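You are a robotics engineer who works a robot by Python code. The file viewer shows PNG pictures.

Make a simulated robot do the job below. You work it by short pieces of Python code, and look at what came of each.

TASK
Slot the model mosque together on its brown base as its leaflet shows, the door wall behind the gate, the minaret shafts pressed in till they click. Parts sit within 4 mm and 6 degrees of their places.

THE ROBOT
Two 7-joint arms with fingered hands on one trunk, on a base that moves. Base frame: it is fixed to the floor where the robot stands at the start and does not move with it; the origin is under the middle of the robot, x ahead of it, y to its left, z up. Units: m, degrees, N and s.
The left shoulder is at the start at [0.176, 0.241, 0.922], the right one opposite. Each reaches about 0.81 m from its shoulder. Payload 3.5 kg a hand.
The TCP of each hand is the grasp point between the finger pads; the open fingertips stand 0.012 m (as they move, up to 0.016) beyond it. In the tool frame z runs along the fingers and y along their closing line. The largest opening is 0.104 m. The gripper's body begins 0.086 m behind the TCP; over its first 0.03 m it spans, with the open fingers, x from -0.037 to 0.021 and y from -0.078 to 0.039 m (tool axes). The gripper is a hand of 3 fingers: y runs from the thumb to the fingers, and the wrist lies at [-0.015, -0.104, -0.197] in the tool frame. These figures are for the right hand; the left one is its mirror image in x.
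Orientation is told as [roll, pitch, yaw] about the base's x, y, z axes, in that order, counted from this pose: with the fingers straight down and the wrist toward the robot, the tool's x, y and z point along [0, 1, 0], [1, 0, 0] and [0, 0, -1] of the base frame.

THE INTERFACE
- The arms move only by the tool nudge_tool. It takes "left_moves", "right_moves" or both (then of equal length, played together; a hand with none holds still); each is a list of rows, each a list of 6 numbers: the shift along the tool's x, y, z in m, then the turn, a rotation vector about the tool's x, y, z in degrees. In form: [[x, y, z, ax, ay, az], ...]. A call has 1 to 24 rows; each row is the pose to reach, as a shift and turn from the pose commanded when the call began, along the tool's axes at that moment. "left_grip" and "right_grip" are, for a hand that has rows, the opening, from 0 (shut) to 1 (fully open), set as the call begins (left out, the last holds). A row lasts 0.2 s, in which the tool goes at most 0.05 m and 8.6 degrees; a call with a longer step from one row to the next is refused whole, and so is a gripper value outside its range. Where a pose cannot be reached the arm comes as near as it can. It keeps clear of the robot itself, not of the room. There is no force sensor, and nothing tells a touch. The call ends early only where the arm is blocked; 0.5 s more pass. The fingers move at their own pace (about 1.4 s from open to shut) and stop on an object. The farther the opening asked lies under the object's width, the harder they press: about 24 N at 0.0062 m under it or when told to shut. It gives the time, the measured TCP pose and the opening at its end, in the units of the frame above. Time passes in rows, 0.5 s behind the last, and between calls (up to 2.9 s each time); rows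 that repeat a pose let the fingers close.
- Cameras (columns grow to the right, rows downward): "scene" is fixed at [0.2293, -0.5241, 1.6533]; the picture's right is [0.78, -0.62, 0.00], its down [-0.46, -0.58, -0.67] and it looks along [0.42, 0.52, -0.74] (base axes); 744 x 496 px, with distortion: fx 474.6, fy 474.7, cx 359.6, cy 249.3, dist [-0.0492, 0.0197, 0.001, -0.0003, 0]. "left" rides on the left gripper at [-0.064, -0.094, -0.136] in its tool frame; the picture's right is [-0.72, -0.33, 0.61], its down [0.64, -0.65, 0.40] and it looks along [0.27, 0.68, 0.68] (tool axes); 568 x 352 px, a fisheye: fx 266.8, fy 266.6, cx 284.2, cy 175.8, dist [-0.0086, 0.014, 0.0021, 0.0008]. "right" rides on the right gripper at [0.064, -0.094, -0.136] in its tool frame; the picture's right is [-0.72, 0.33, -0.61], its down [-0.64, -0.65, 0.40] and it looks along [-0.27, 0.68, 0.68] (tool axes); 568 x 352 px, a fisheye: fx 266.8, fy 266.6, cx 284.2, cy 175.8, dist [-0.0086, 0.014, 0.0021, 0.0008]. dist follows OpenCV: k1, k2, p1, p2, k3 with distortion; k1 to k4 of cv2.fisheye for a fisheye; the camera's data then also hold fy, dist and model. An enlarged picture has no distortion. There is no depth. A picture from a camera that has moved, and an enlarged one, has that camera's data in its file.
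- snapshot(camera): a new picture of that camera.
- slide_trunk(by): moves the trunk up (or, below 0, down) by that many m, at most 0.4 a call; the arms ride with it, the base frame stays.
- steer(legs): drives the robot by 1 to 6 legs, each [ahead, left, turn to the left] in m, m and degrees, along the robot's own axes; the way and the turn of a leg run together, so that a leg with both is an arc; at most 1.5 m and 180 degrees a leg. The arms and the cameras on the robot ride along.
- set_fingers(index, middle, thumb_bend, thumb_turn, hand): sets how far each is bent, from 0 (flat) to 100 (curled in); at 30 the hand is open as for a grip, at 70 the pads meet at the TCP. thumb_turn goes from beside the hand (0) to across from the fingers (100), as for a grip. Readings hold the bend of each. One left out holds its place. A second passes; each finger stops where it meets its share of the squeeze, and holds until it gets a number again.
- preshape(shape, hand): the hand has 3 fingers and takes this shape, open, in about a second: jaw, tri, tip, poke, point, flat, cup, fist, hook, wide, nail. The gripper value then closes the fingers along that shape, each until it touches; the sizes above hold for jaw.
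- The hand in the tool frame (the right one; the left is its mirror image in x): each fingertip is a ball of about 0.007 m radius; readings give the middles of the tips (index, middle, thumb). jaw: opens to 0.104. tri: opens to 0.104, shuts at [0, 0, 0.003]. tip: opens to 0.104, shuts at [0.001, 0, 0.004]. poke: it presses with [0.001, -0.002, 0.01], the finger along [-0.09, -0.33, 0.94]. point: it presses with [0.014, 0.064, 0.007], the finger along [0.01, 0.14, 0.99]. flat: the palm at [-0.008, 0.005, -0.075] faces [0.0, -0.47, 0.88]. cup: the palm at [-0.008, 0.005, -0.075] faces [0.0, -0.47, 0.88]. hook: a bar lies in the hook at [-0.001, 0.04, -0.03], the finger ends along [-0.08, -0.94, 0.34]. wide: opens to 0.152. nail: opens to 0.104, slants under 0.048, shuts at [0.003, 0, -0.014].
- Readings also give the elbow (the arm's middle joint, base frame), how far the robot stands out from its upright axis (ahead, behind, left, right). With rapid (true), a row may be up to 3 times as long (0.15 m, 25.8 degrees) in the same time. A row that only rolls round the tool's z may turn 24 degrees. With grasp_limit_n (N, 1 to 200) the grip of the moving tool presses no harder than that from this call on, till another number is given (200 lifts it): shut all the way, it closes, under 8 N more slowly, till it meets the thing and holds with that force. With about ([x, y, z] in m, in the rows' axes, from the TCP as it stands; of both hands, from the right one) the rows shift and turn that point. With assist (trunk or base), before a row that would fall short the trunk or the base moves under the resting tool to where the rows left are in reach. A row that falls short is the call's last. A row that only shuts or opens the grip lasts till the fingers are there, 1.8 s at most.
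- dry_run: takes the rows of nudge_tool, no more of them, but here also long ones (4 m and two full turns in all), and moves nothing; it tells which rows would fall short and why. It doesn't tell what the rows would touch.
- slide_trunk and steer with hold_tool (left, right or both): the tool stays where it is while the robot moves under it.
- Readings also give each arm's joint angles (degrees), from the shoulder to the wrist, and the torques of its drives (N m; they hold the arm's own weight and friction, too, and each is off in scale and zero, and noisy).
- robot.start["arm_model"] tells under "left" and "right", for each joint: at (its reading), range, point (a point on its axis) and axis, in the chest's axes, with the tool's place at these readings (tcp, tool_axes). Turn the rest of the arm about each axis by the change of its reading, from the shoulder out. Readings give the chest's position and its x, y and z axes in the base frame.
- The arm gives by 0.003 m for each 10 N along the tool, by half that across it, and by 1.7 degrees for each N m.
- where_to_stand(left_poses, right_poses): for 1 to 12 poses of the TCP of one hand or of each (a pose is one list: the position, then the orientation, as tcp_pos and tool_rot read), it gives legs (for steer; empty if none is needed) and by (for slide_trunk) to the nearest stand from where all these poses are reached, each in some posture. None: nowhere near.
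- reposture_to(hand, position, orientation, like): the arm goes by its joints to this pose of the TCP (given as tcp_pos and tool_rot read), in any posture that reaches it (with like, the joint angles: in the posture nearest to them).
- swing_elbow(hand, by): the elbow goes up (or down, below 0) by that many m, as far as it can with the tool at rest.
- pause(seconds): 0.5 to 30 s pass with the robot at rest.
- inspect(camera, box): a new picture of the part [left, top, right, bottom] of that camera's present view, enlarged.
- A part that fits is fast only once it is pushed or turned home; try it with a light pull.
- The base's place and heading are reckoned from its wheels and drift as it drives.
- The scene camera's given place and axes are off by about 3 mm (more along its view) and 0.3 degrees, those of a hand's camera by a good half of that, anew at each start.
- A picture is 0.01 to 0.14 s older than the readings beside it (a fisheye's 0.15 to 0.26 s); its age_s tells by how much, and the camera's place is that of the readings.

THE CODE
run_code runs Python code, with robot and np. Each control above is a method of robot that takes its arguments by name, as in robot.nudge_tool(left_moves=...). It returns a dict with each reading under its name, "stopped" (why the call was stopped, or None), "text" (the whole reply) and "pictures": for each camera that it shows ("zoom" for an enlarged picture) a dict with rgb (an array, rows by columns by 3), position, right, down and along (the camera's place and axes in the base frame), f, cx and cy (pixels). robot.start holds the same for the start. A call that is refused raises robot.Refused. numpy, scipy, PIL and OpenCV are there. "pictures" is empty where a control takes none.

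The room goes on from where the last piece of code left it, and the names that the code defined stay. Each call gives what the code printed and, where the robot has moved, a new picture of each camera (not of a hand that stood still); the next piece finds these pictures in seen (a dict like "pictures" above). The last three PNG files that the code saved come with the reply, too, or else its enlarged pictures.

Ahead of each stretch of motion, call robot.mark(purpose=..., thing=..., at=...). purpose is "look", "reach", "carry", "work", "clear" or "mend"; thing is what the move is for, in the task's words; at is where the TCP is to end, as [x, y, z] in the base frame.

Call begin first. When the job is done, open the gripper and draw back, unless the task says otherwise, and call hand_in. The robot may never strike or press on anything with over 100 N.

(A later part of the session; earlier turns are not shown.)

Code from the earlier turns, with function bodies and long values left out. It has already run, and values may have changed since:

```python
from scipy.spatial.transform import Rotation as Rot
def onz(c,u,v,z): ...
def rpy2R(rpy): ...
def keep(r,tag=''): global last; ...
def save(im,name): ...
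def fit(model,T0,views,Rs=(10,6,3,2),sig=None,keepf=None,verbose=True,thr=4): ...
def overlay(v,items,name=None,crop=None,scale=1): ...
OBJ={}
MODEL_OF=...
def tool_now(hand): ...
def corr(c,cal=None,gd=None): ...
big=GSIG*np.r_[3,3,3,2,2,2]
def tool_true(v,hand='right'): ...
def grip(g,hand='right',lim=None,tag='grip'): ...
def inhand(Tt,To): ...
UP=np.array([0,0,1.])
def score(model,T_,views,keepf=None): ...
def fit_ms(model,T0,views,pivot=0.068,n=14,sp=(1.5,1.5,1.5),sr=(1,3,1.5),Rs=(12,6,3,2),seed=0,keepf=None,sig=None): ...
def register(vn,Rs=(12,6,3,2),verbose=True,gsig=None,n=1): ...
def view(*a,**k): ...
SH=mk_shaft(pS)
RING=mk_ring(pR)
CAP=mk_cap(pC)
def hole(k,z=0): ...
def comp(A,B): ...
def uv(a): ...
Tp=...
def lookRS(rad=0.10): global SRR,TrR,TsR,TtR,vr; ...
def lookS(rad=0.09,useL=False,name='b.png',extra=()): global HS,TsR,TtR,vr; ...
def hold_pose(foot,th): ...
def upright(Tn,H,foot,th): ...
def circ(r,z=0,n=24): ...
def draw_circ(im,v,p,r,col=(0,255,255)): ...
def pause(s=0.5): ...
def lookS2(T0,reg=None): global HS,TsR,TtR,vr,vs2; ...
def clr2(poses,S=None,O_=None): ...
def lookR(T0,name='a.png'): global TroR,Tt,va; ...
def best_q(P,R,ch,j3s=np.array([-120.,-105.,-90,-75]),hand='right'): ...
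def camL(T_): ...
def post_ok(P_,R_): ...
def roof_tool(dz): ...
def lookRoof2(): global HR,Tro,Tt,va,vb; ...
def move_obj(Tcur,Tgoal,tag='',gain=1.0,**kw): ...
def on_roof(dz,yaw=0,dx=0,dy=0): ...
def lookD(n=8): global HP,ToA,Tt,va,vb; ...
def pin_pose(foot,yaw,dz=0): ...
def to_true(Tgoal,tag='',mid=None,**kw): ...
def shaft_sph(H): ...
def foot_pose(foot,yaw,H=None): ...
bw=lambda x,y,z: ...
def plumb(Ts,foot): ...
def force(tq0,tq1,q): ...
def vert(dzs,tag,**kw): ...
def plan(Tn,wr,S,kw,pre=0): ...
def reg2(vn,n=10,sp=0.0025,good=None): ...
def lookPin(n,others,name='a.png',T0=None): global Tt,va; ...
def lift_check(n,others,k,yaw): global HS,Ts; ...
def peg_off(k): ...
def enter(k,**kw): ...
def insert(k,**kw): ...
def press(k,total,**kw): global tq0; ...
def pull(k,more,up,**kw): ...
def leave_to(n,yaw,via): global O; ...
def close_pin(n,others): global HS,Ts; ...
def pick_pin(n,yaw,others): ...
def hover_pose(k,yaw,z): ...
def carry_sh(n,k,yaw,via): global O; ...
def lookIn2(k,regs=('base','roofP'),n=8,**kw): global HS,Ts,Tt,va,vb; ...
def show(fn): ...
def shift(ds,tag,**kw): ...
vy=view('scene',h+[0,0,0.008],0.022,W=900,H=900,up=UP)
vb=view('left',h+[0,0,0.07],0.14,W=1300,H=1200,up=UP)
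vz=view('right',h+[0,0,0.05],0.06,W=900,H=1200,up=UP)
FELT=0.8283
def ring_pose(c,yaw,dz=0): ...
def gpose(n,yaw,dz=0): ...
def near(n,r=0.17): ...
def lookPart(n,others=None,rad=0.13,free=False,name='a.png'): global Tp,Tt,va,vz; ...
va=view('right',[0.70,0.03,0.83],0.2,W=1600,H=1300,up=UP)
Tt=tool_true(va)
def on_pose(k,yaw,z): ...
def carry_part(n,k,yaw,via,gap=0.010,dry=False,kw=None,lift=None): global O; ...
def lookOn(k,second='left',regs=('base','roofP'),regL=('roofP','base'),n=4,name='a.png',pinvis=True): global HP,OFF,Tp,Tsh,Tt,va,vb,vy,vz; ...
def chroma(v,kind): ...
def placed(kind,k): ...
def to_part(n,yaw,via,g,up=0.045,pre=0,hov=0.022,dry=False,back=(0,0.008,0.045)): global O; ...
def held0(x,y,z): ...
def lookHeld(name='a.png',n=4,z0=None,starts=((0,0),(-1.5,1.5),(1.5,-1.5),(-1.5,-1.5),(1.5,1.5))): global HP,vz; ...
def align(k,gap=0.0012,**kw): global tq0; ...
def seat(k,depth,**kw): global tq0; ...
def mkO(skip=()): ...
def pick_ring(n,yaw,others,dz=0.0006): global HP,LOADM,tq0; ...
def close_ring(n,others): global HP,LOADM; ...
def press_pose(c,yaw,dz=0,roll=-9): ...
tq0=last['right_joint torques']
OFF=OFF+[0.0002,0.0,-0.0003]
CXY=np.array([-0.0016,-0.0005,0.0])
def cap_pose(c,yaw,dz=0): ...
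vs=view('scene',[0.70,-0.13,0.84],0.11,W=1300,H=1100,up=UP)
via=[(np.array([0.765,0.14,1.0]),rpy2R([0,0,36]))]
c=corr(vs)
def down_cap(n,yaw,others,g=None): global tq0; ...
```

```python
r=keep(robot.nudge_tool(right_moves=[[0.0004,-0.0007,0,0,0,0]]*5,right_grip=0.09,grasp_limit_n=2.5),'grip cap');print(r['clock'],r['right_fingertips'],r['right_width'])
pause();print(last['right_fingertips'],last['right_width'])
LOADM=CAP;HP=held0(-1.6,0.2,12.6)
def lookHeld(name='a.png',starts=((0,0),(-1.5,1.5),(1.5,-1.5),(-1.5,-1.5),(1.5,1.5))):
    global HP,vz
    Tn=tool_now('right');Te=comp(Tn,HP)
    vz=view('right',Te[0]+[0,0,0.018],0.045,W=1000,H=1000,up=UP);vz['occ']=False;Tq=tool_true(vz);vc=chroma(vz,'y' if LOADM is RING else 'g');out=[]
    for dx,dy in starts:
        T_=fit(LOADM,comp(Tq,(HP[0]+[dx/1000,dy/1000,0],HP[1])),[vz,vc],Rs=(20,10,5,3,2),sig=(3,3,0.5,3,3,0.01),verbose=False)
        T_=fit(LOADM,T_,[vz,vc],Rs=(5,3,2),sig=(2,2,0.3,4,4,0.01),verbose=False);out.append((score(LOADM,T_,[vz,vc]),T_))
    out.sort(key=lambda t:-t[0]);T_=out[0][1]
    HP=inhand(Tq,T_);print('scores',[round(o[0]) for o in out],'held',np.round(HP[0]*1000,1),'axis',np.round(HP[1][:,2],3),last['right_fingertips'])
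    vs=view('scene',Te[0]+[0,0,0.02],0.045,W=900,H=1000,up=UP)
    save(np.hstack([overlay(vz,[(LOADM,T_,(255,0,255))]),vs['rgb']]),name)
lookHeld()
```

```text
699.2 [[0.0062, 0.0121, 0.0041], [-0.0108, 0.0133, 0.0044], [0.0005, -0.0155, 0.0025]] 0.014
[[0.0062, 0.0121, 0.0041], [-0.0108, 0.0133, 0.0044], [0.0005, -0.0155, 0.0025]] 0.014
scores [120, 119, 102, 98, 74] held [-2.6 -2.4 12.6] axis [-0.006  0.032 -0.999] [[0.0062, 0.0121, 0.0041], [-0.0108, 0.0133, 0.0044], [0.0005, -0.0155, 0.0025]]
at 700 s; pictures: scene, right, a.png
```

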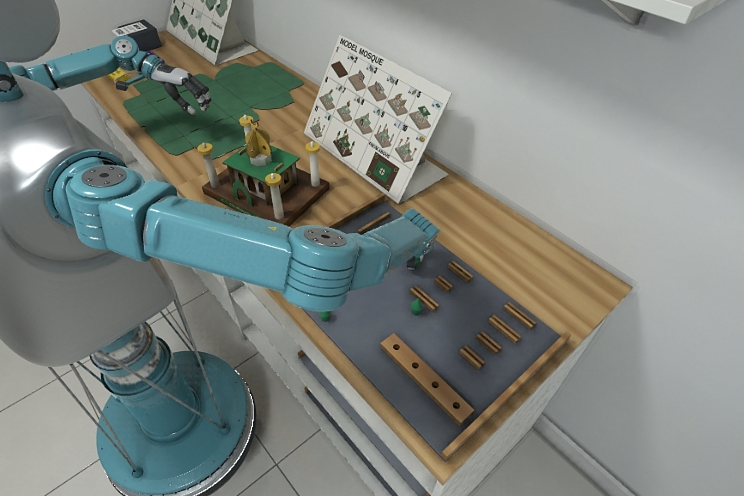

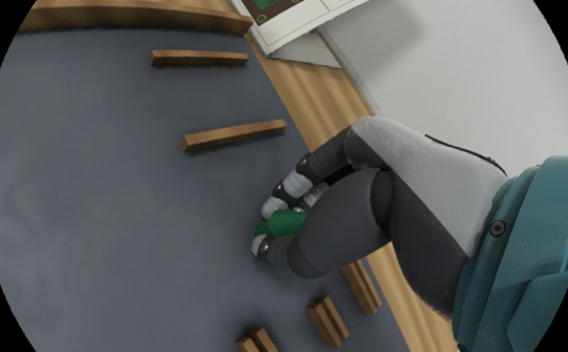

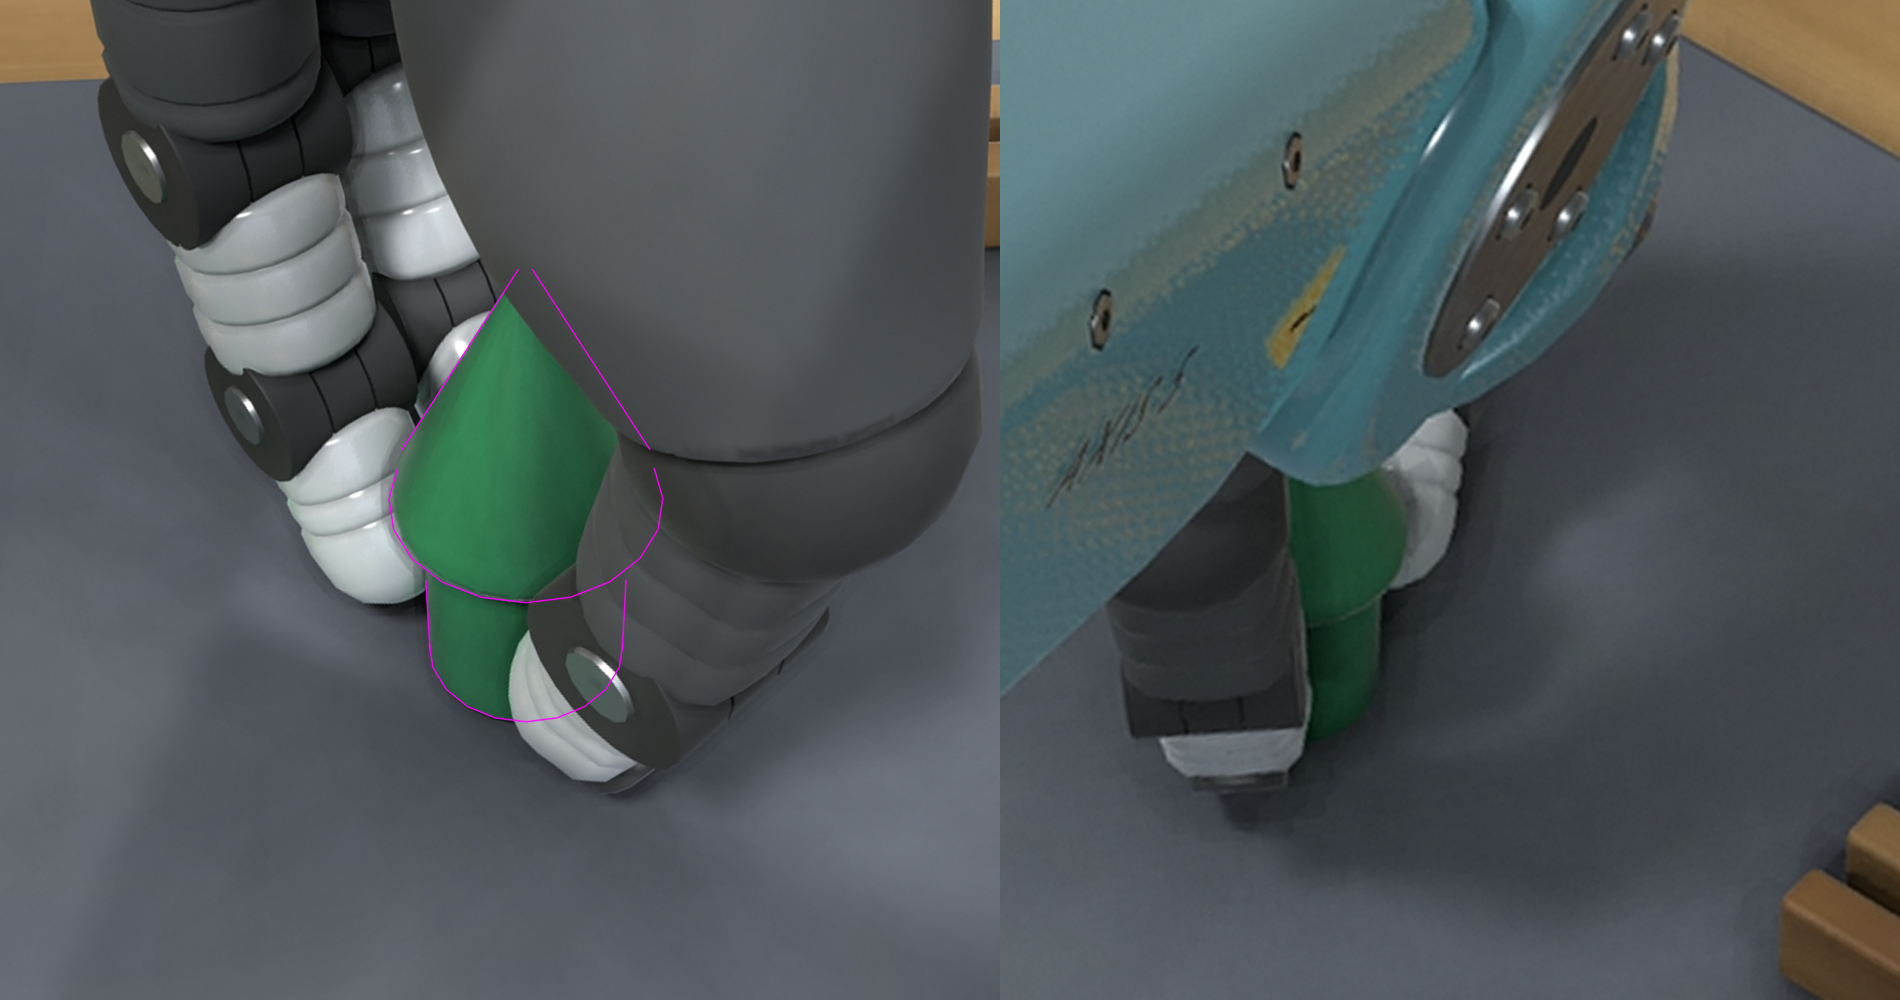

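```python
robot.mark(purpose='carry',thing='green cap',at=[float(x) for x in hole('A',0)+[0,0,0.133]])
vert([0.003,0.011,0.022,0.032],'lift cp0');pause();lookHeld(starts=((0,0),(-1,1),(1,1),(1,-1)))
via=[(np.array([0.77,0.03,0.97]),rpy2R([0,0,33])),(np.array([0.755,0.22,1.045]),rpy2R([0,0,42])),(np.array([0.735,0.40,1.045]),rpy2R([0,0,51]))]
carry_part('cp0','A',55,via,dry=True)
```

```text
lift cp0 t 700.9 tcp [0.7694, -0.0686, 0.8767] tips [[0.0062, 0.0121, 0.0041], [-0.0108, 0.0133, 0.0044], [0.0005, -0.0155, 0.0025]] force [-0.6  0.2  0.2]
scores [129, 126, 89, 84] held [-2.3 -2.6 12.5] axis [-0.024  0.038 -0.999] [[0.0062, 0.0121, 0.0041], [-0.0108, 0.0133, 0.0044], [0.0005, -0.0155, 0.0025]]
rows 20 {'dome': (39, 63), 'shA': (6, 89), 'rgA': (19, 89)} q end [102, -1, -101, 68, 81, -48, 30] margin 22 j6max -31 err 0.1 acc 17
not run {}
at 701 s; pictures: scene, right, a.png
```

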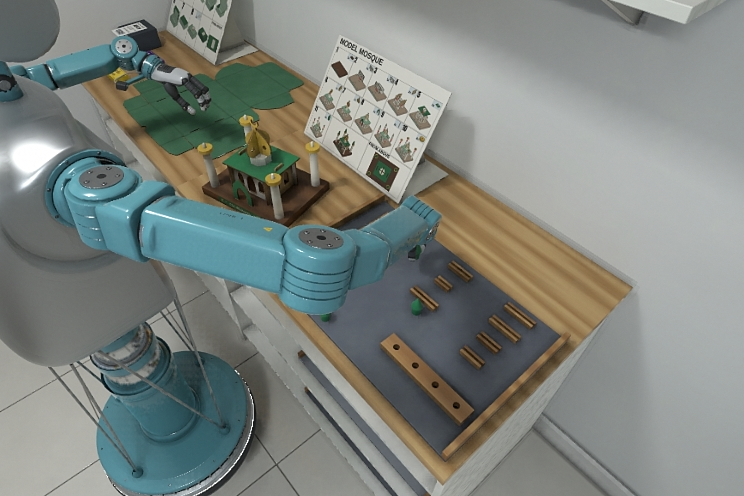

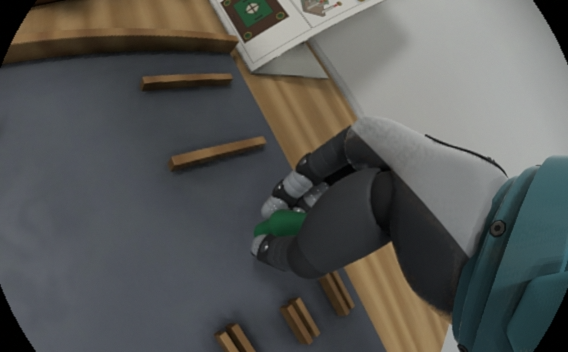

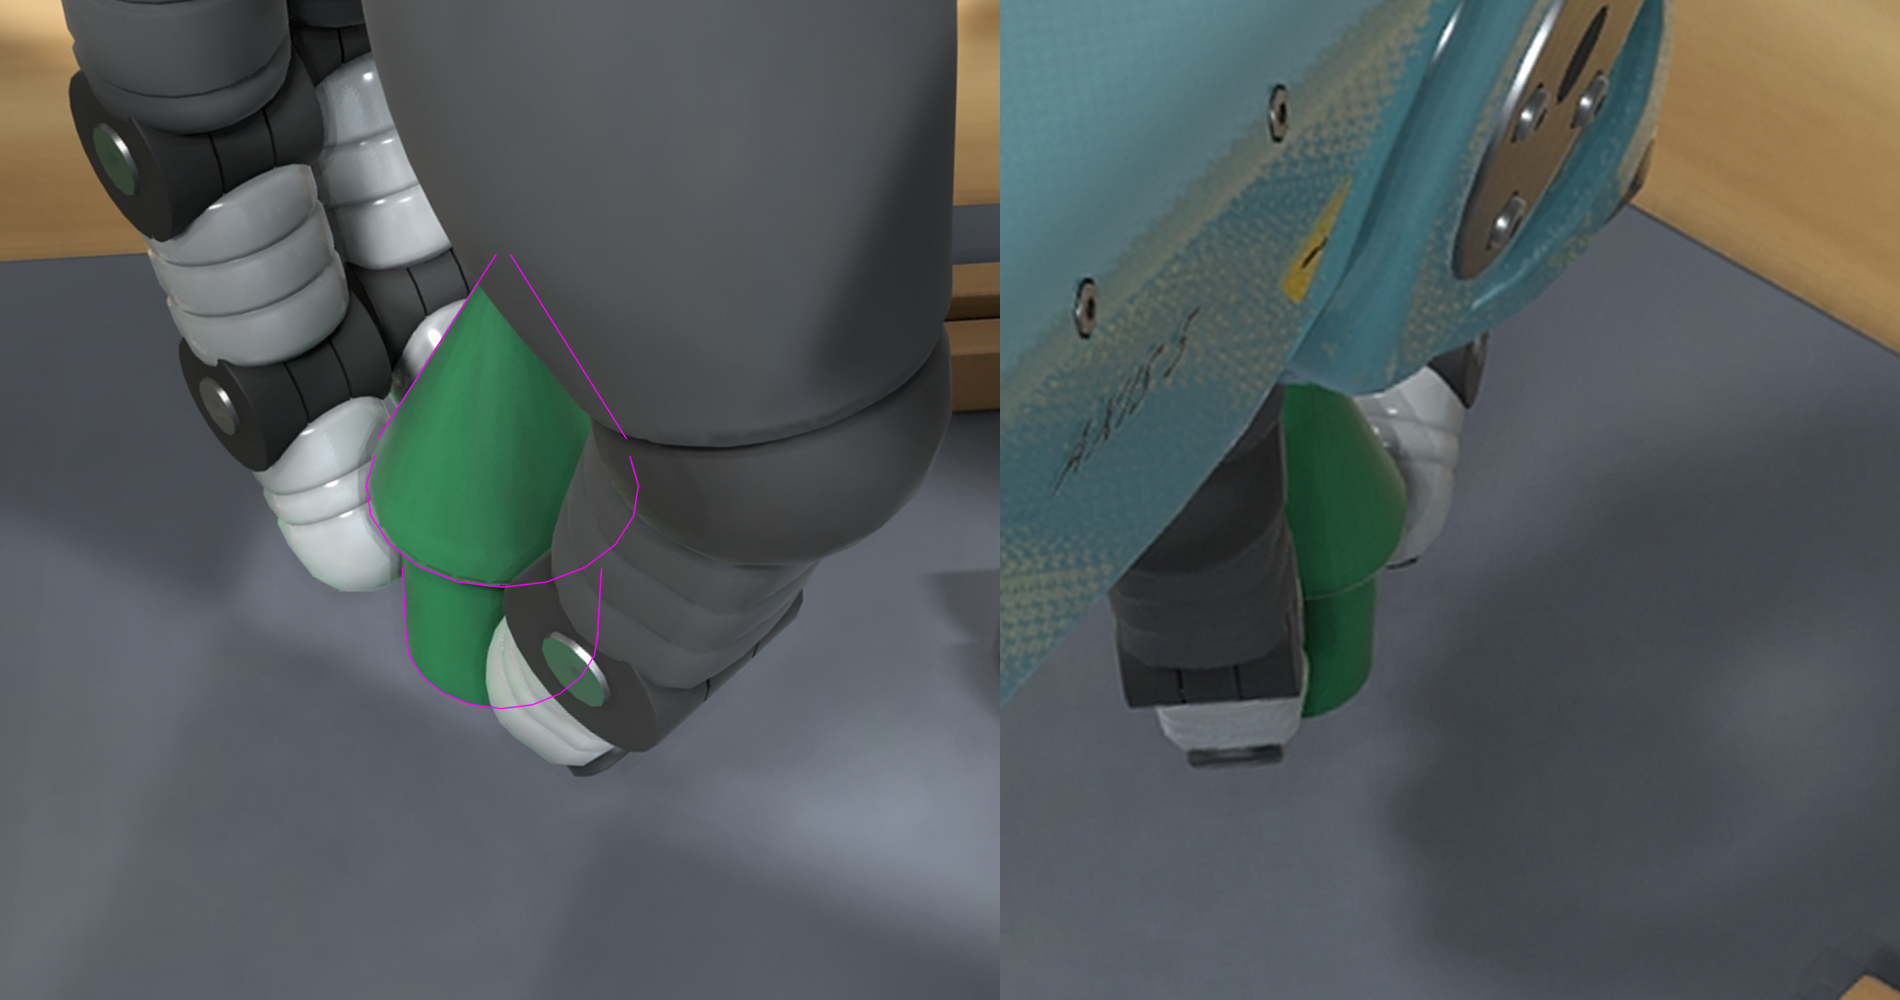

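```python
PINOFF={'A':(0.7,0.0),'B':(0.4,-0.35),'C':(0.0,1.0),'D':(0.3,-0.35)}
for k,(a,b) in PINOFF.items():
    OBJ['sh'+k]=(hole(k,0),Rot.from_rotvec([-b/132,a/132,0]).as_matrix())
def on_pose(k,yaw,z):
    R_=rpy2R([0,0,yaw]);a=R_@HP[1][:,2];R_=Rot.from_rotvec(np.cross(a,UP)*0.8).as_matrix()@R_
    return hole(k,0)+np.r_[np.array(PINOFF[k])/1000,z]-R_@HP[0],R_
def lookOn(k,second='left',regs=('base','roofP'),regL=('roofP','base'),n=4,name='a.png'):
    global va,vb,vz,vy,Tt,Tp,HP,Tsh,OFF
    h=hole(k,0);S0=OBJ['sh'+k]
    va=view('right',h+[0,0,0.06],0.14,W=1400,H=1300,up=UP);register([(va,list(regs)+['sh'+k])],gsig=big);Tt=tool_true(va)
    vz=view('right',h+[0,0,0.13],0.055,W=950,H=1200,up=UP);vz['occ']=False
    vb=view('left',h+[0,0,0.07],0.14,W=1300,H=1200,up=UP);register([(vb,list(regL)+['sh'+k])],gsig=big,n=3)
    vy=view(second,h+[0,0,0.142],0.045,W=950,H=1200,up=UP);vy['occ']=False;vs_=[vz,vy]
    Tp=fit_ms(LOADM,comp(Tt,HP),vs_+[chroma(v_,'g') for v_ in vs_],pivot=0.012,n=n,sp=(0.7,0.7,0.7),sr=(1.5,1.5,0),Rs=(20,10,5,3,2),sig=(2,2,2,3,3,0.01))
    Tsh=fit(SH,S0,vs_,Rs=(6,3,2),sig=(0.4,0.4,0.3,0.2,0.2,0.01),verbose=False)
    pin=Tsh[0]+Tsh[1][:,2]*0.132;OFF=Tp[0]-pin
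    HP=inhand(Tt,Tp);print('pin vs stored',np.round((pin-S0[0]-S0[1][:,2]*0.132)*1000,1),'part bottom vs pin top',np.round(OFF*1000,1),'axis',np.round(Tp[1][:,2],3),'held',np.round(HP[0]*1000,1),np.round(HP[1][:,2],3),'tq',last['right_joint torques'])
    save(np.hstack([overlay(v_,[(LOADM,Tp,(255,0,255)),(SH,Tsh,(0,255,255))]) for v_ in vs_]),name)
if carry_part('cp0','A',55,via): lookOn('A')
```

```text
rows 20 {'dome': (39, 64), 'shA': (6, 89), 'rgA': (19, 89)} q end [102, 0, -102, 71, 77, -47, 34] margin 23 j6max -31 err 0.1 acc 17
right t 705.9 rows 20 at [700.  505.7 999.3] [-0.8  -1.66 54.64] err [2.3 1.6 0.6] [ 0.11  0.28 -0.37] w 0.0139 q [103.0, -0.9, -103.4, 69.4, 79.4, -45.7, 33.4] tq [15.17, 1.44, 5.57, -0.59, -0.09, 0.54, 0.11]
reg ('right', 706.4) [ 0.47 -0.49  1.16] [-0.035  0.278 -0.125] 371
reg ('left', 706.4) [ 3.69 -0.45  0.48] [-0.043  0.127 -0.028] 510
scores [289, 289, 215, 210] [702.48 502.75 985.85] [  1.9   -1.53 144.74]
pin vs stored [-0.1 -0.1 -0. ] part bottom vs pin top [4.1 2.  9.8] axis [0.041 0.012 0.999] held [-3.  -1.6 14.6] [-0.036  0.058 -0.998] tq [15.52, 1.35, 5.26, -0.78, -0.15, 0.48, 0.16]
at 706 s; pictures: scene, right, a.png
```

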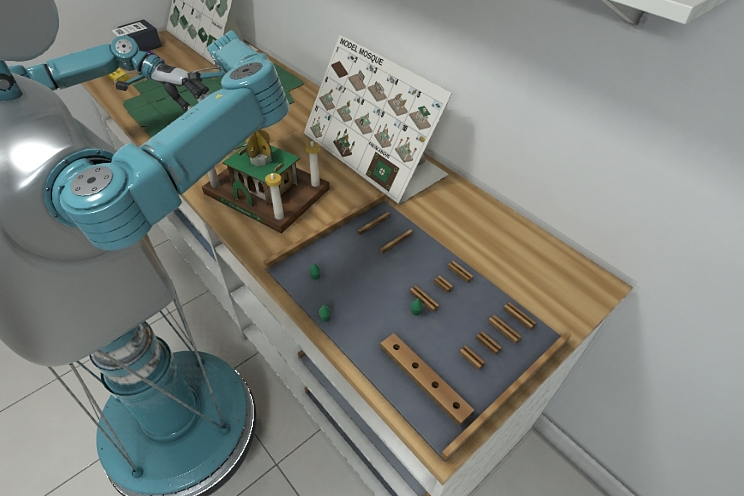

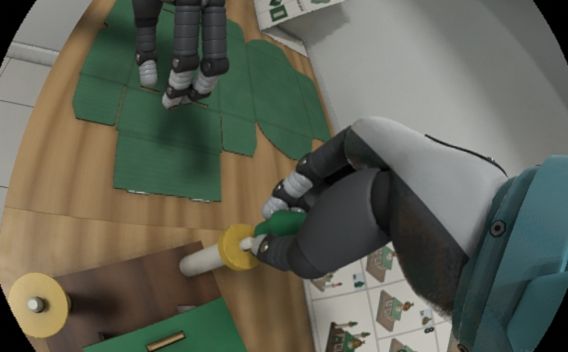

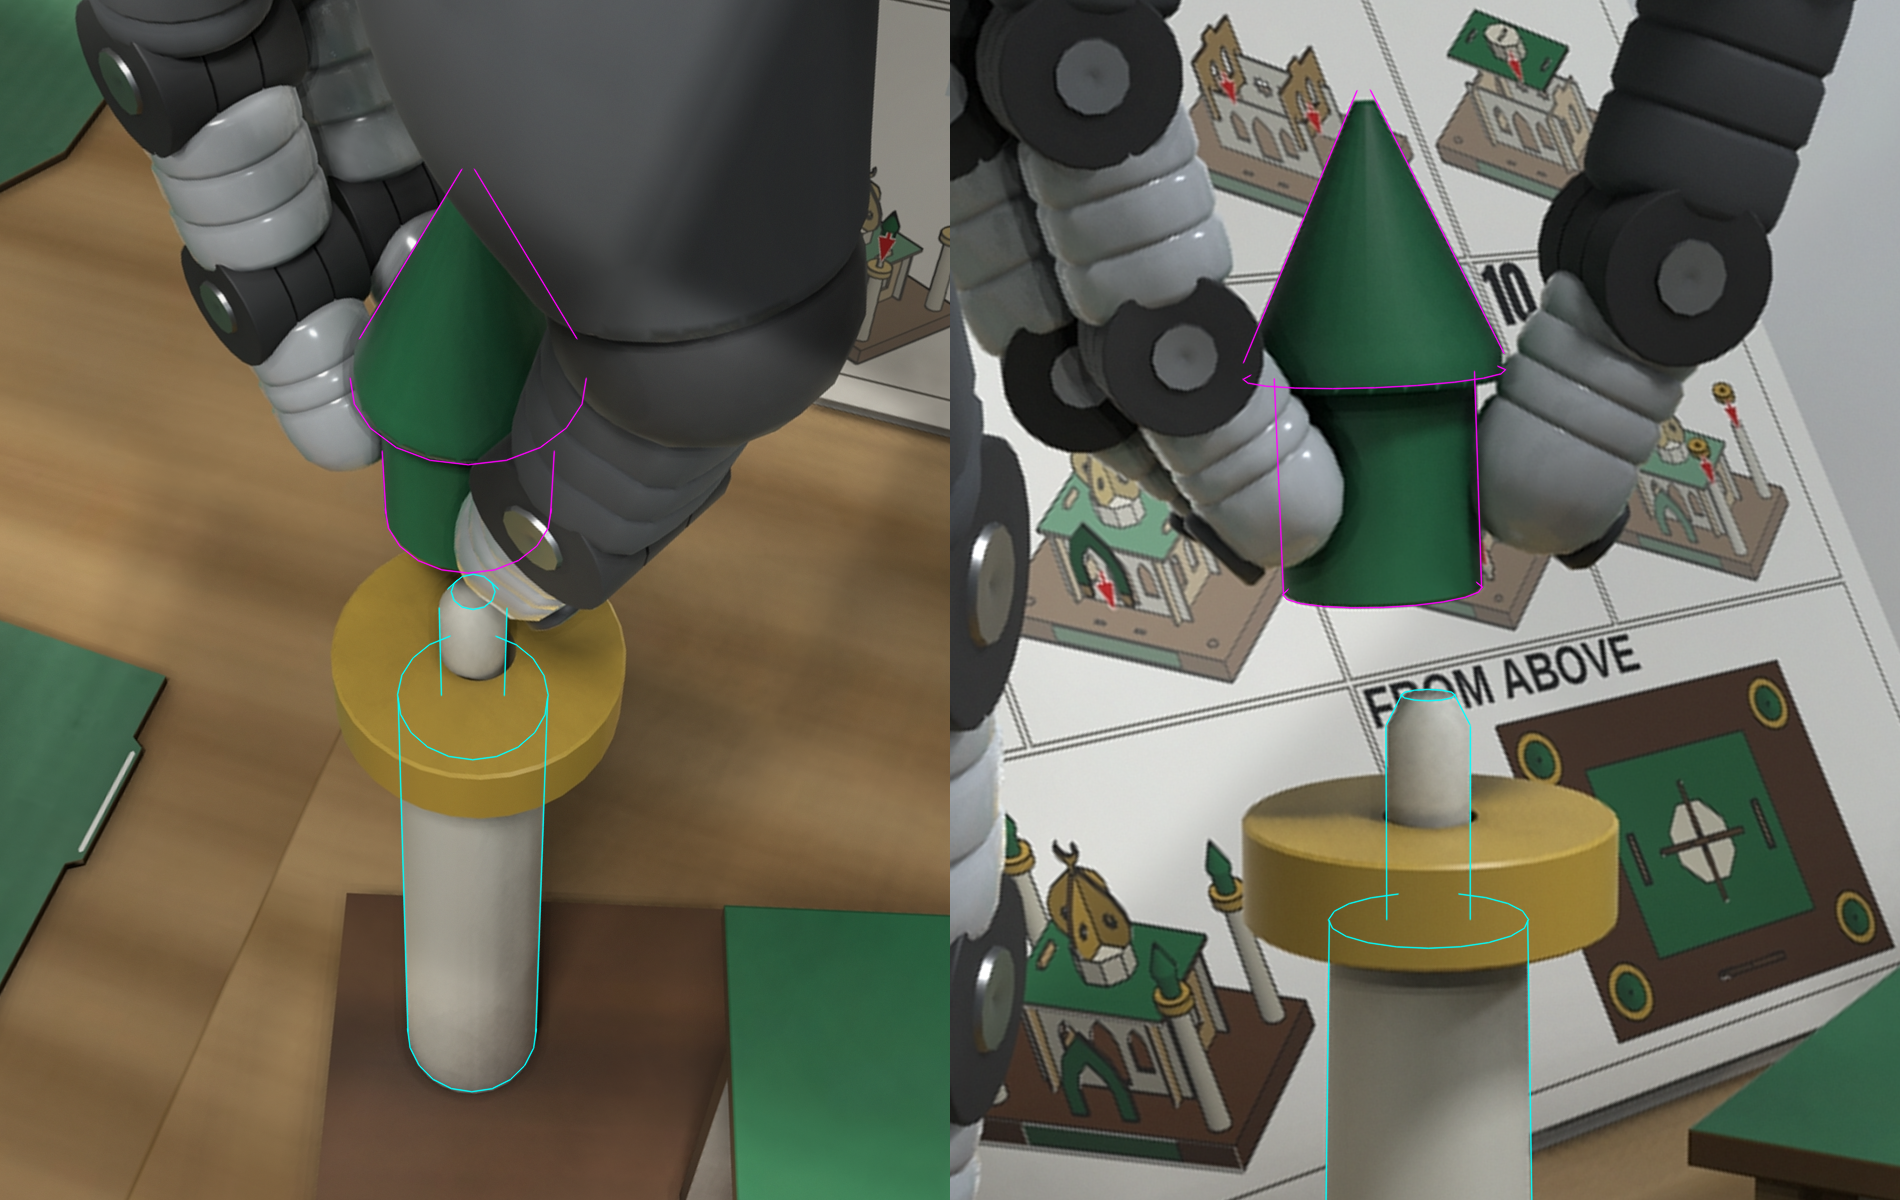

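```python
def align_cap(k,gap=0.0016,**kw):
    global tq0
    tq0=last['right_joint torques'];pin=Tsh[0]+Tsh[1][:,2]*0.132
    move_obj(Tp,plumb(Tp,pin+[0,0,gap]),tag='align cap '+k,vmax=0.005,acc=0.003,wmax=1.5);pause();lookOn(k,**kw)
    return np.linalg.norm(OFF[:2])<0.0009
print(align_cap('A'))
```

```text
right t 707.2 rows 3 at [695.7 503.9 990.4] [-2.32 -3.54 54.58] err [-0.2 -0.3 -1.2] [ 0.01 -0.03 -0.3 ] w 0.0139 q [103.1, 0.4, -105.3, 74.0, 73.0, -44.0, 40.1] tq [15.65, 1.35, 5.38, -0.64, -0.31, 0.51, 0.18]
reg ('right', 707.7) [ 0.22 -0.94  0.58] [0.057 0.001 0.054] 362
reg ('left', 707.7) [ 3.81 -0.56  0.43] [-0.056  0.15  -0.011] 511
scores [304, 304, 302, 302] [698.85 500.65 976.8 ] [ -0.04  -0.41 144.65]
pin vs stored [-0.1 -0.1 -0.2] part bottom vs pin top [ 0.4 -0.   0.9] axis [ 0.005 -0.005  1.   ] held [-3.1 -1.4 14.6] [-0.047  0.062 -0.997] tq [15.13, 0.55, 5.53, -0.84, -0.23, 0.42, 0.11]
True
at 708 s; pictures: scene, right, a.png
```

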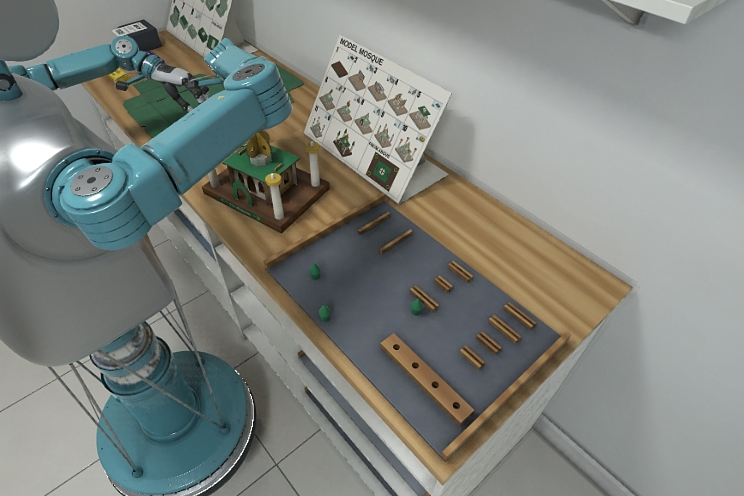

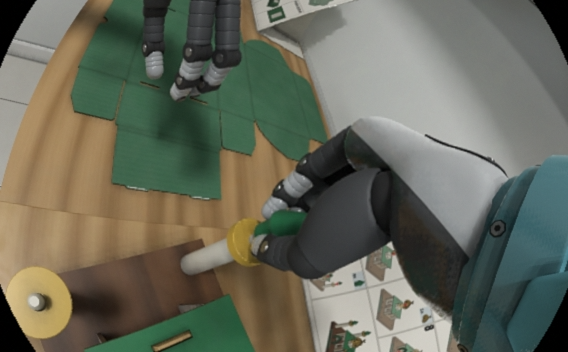

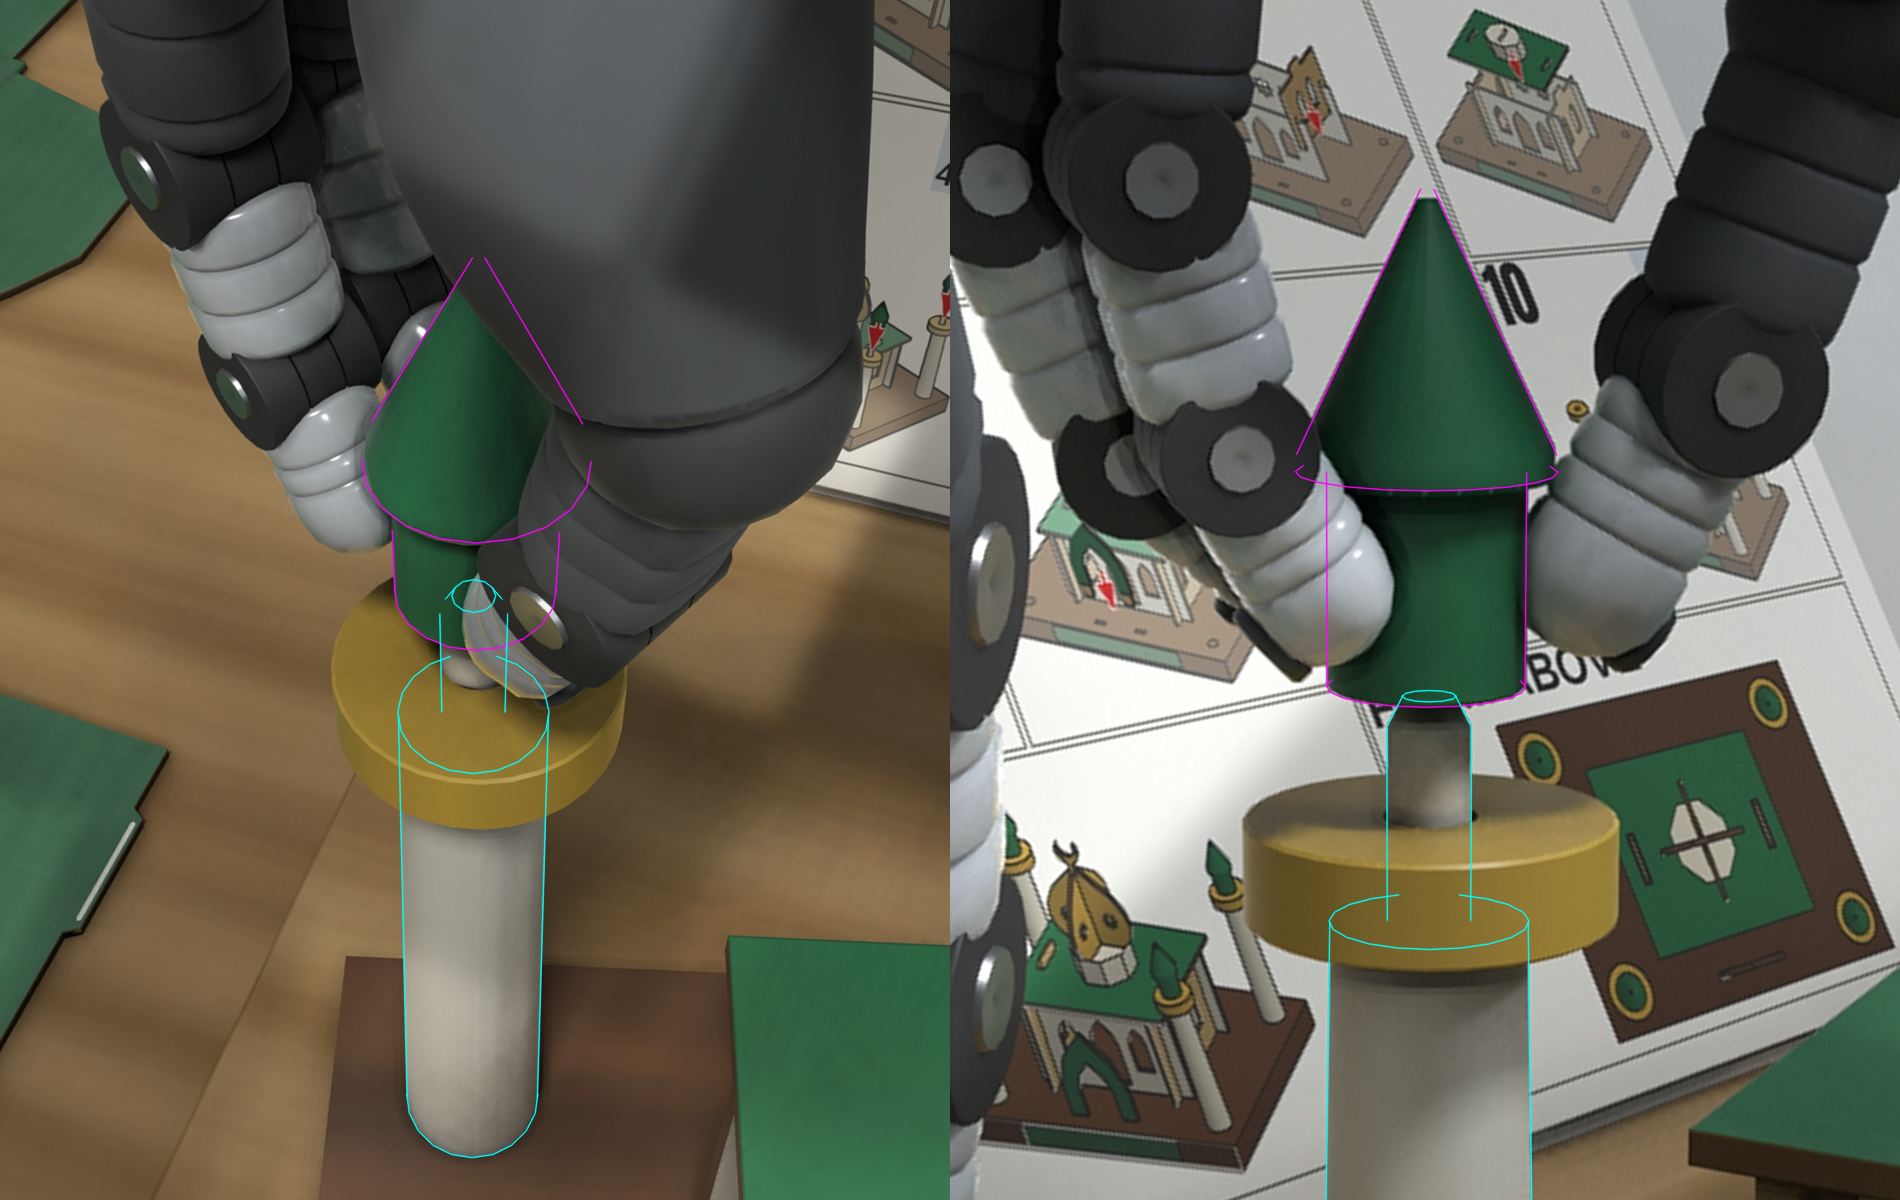

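```python
seat('A',0.0118)
```

```text
seat A t 709.0 tcp [0.6955, 0.5034, 0.9783] tips [[0.0062, 0.0121, 0.0041], [-0.0108, 0.0133, 0.0044], [0.0005, -0.0155, 0.0025]] force [ 0.7  1.1 -1.7]
reg ('right', 709.5) [ 0.04 -0.52 -0.58] [ 0.076 -0.016  0.115] 370
reg ('left', 709.5) [ 3.64 -0.68  0.56] [-0.027  0.134  0.007] 500
scores [295, 295, 295, 294] [698.7  500.48 964.2 ] [  0.06  -0.23 144.65]
pin vs stored [-0.3 -0.2 -0.6] part bottom vs pin top [  0.4  -0.1 -11.4] axis [ 0.004 -0.002  1.   ] held [-3.1 -1.4 14.3] [-0.044  0.064 -0.997] tq [14.9, 0.47, 5.06, -0.59, -0.18, 0.39, 0.16]
at 710 s; pictures: scene, right, a.png
```

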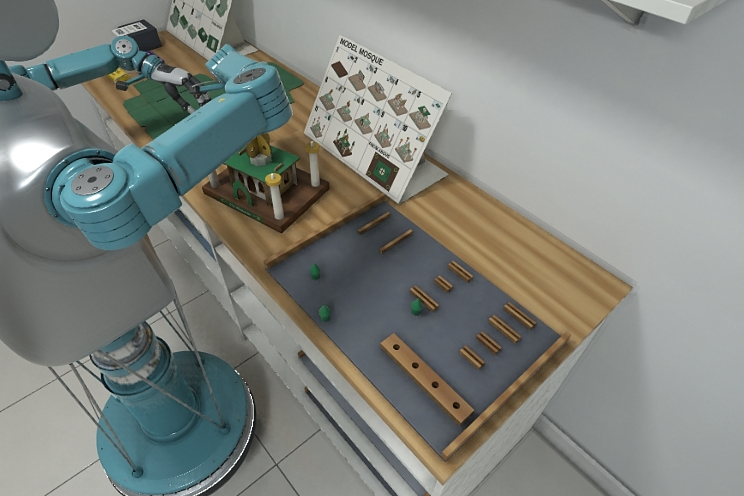

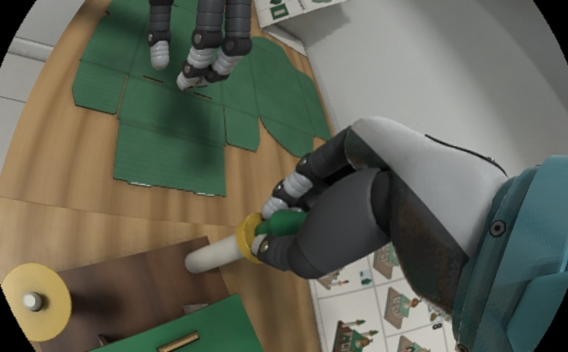

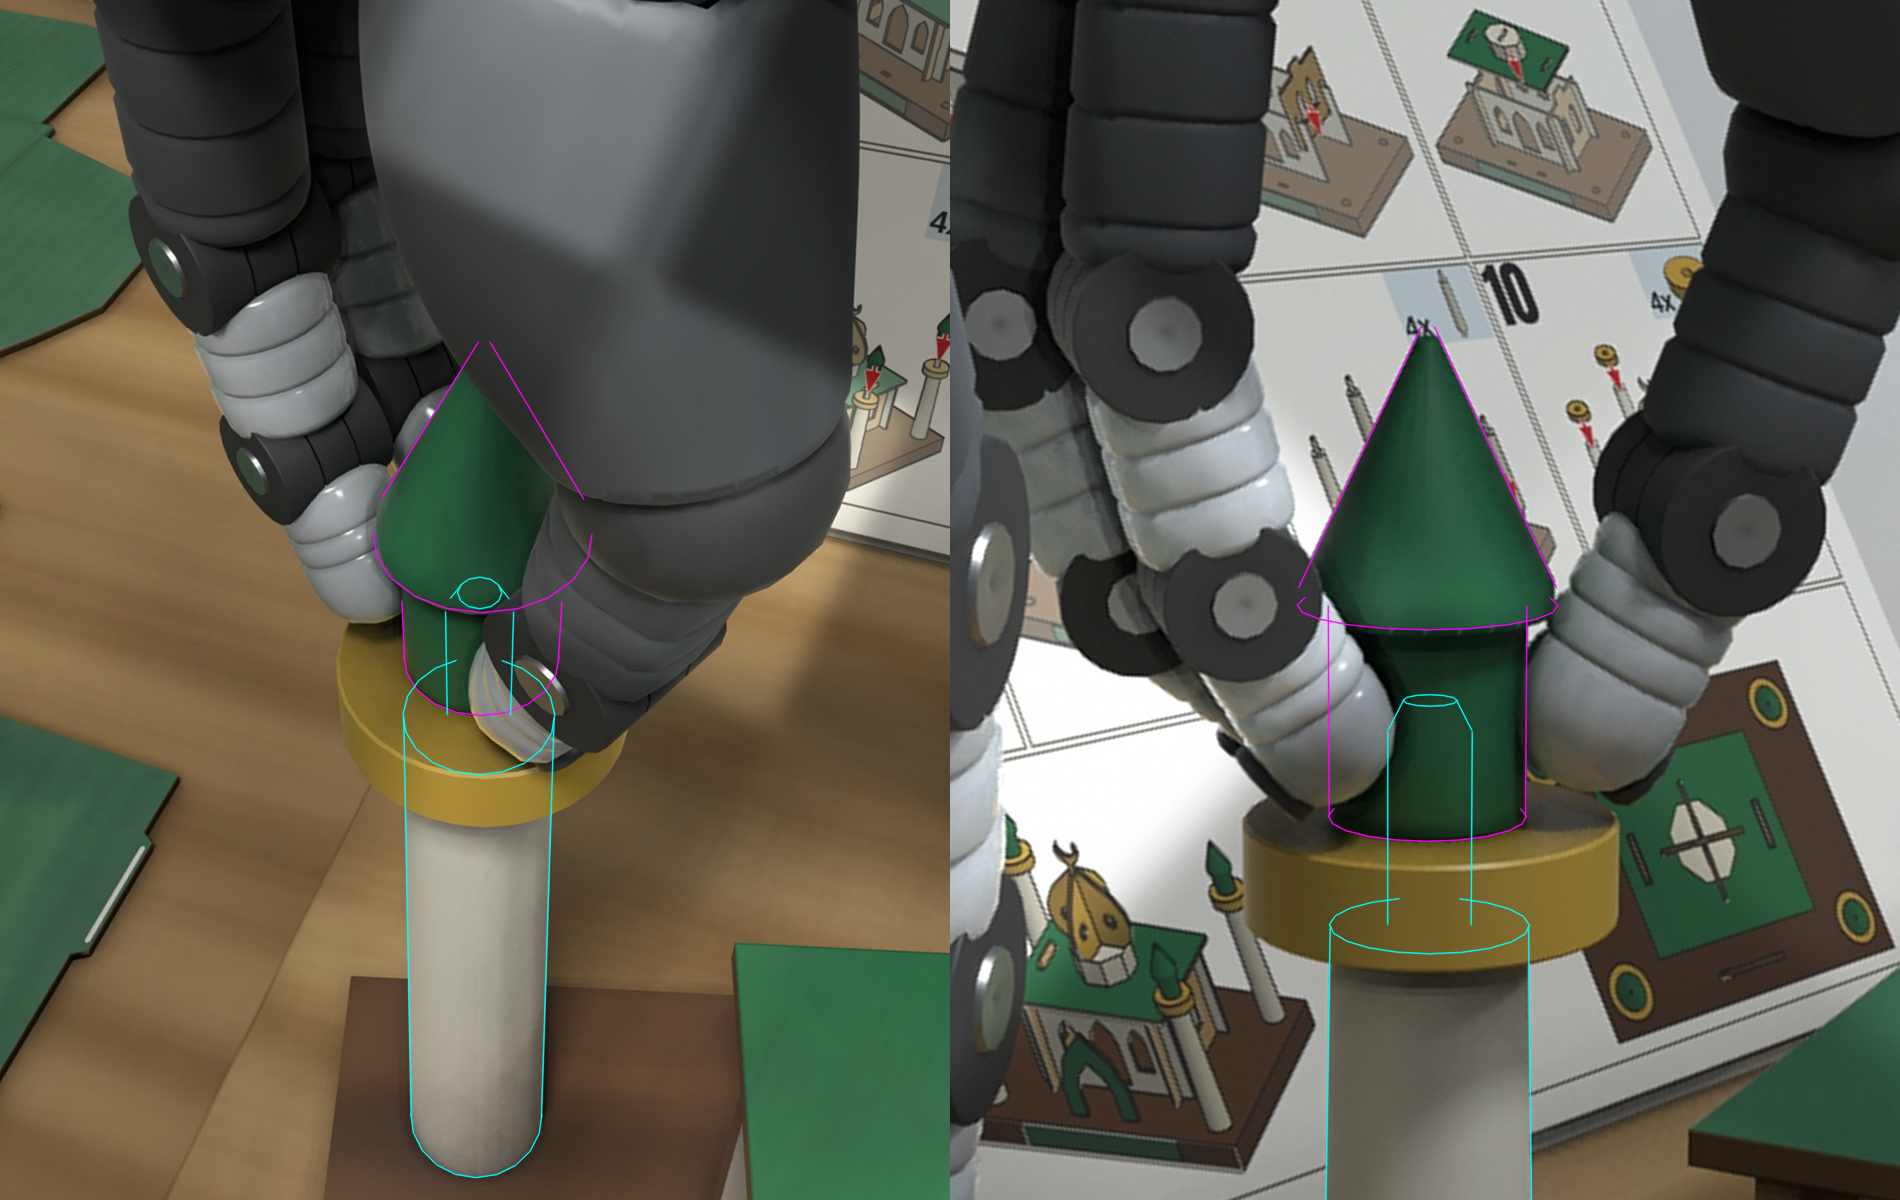

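```python
def release_cap(k,**kw):
    robot.mark(purpose='clear',thing='green cap',at=[float(x) for x in tool_now('right')[0]+[0,0,0.065]])
    grip(0.38);lookOn(k,**kw);placed('cp',k)
release_cap('A')
via=[(np.array([0.735,0.40,1.055]),rpy2R([0,0,55])),(np.array([0.70,0.22,1.04]),rpy2R([0,0,57])),(np.array([0.56,0.0,0.97]),rpy2R([0,0,60]))]
to_part('cp3',60,via,0.38,up=0.07,hov=0.038,dry=True,back=(0.003,0.005,0.04))
```

```text
t 711.0 w 0.0394 [55.0, 54.0, 55.0, 100.0] [[0.0056, 0.0273, 0.0039], [-0.0125, 0.027, 0.0036], [-0.0002, -0.028, 0.0027]] [0.6953, 0.5035, 0.978] [-2.4, -3.5, 54.6]
reg ('right', 711.0) [-0.01 -0.6  -0.57] [ 0.08  -0.011  0.154] 374
reg ('left', 711.0) [ 3.65 -0.69  0.47] [-0.023  0.134  0.003] 501
scores [410, 410, 410, 410] [698.66 500.35 964.19] [  0.03  -0.34 144.67]
pin vs stored [-0.3 -0.1 -0.5] part bottom vs pin top [  0.5  -0.3 -11.4] axis [ 0.005 -0.003  1.   ] held [-3.2 -1.5 14.1] [-0.045  0.063 -0.997] tq [15.17, 0.82, 5.4, -0.68, -0.25, 0.45, 0.17]
rows 20 {'dome': (37, 23), 'cp3': (18, 89), 'shA': (15, 0), 'rgA': (7, 0), 'cpA': (7, 3)} q end [101, 108, -122, 122, 105, -39, -53] margin 15 j6max -39 err 0.2 acc 24
not run {'rgA': (7, 0), 'cpA': (7, 3)}
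at 711 s; pictures: scene, right, a.png
```

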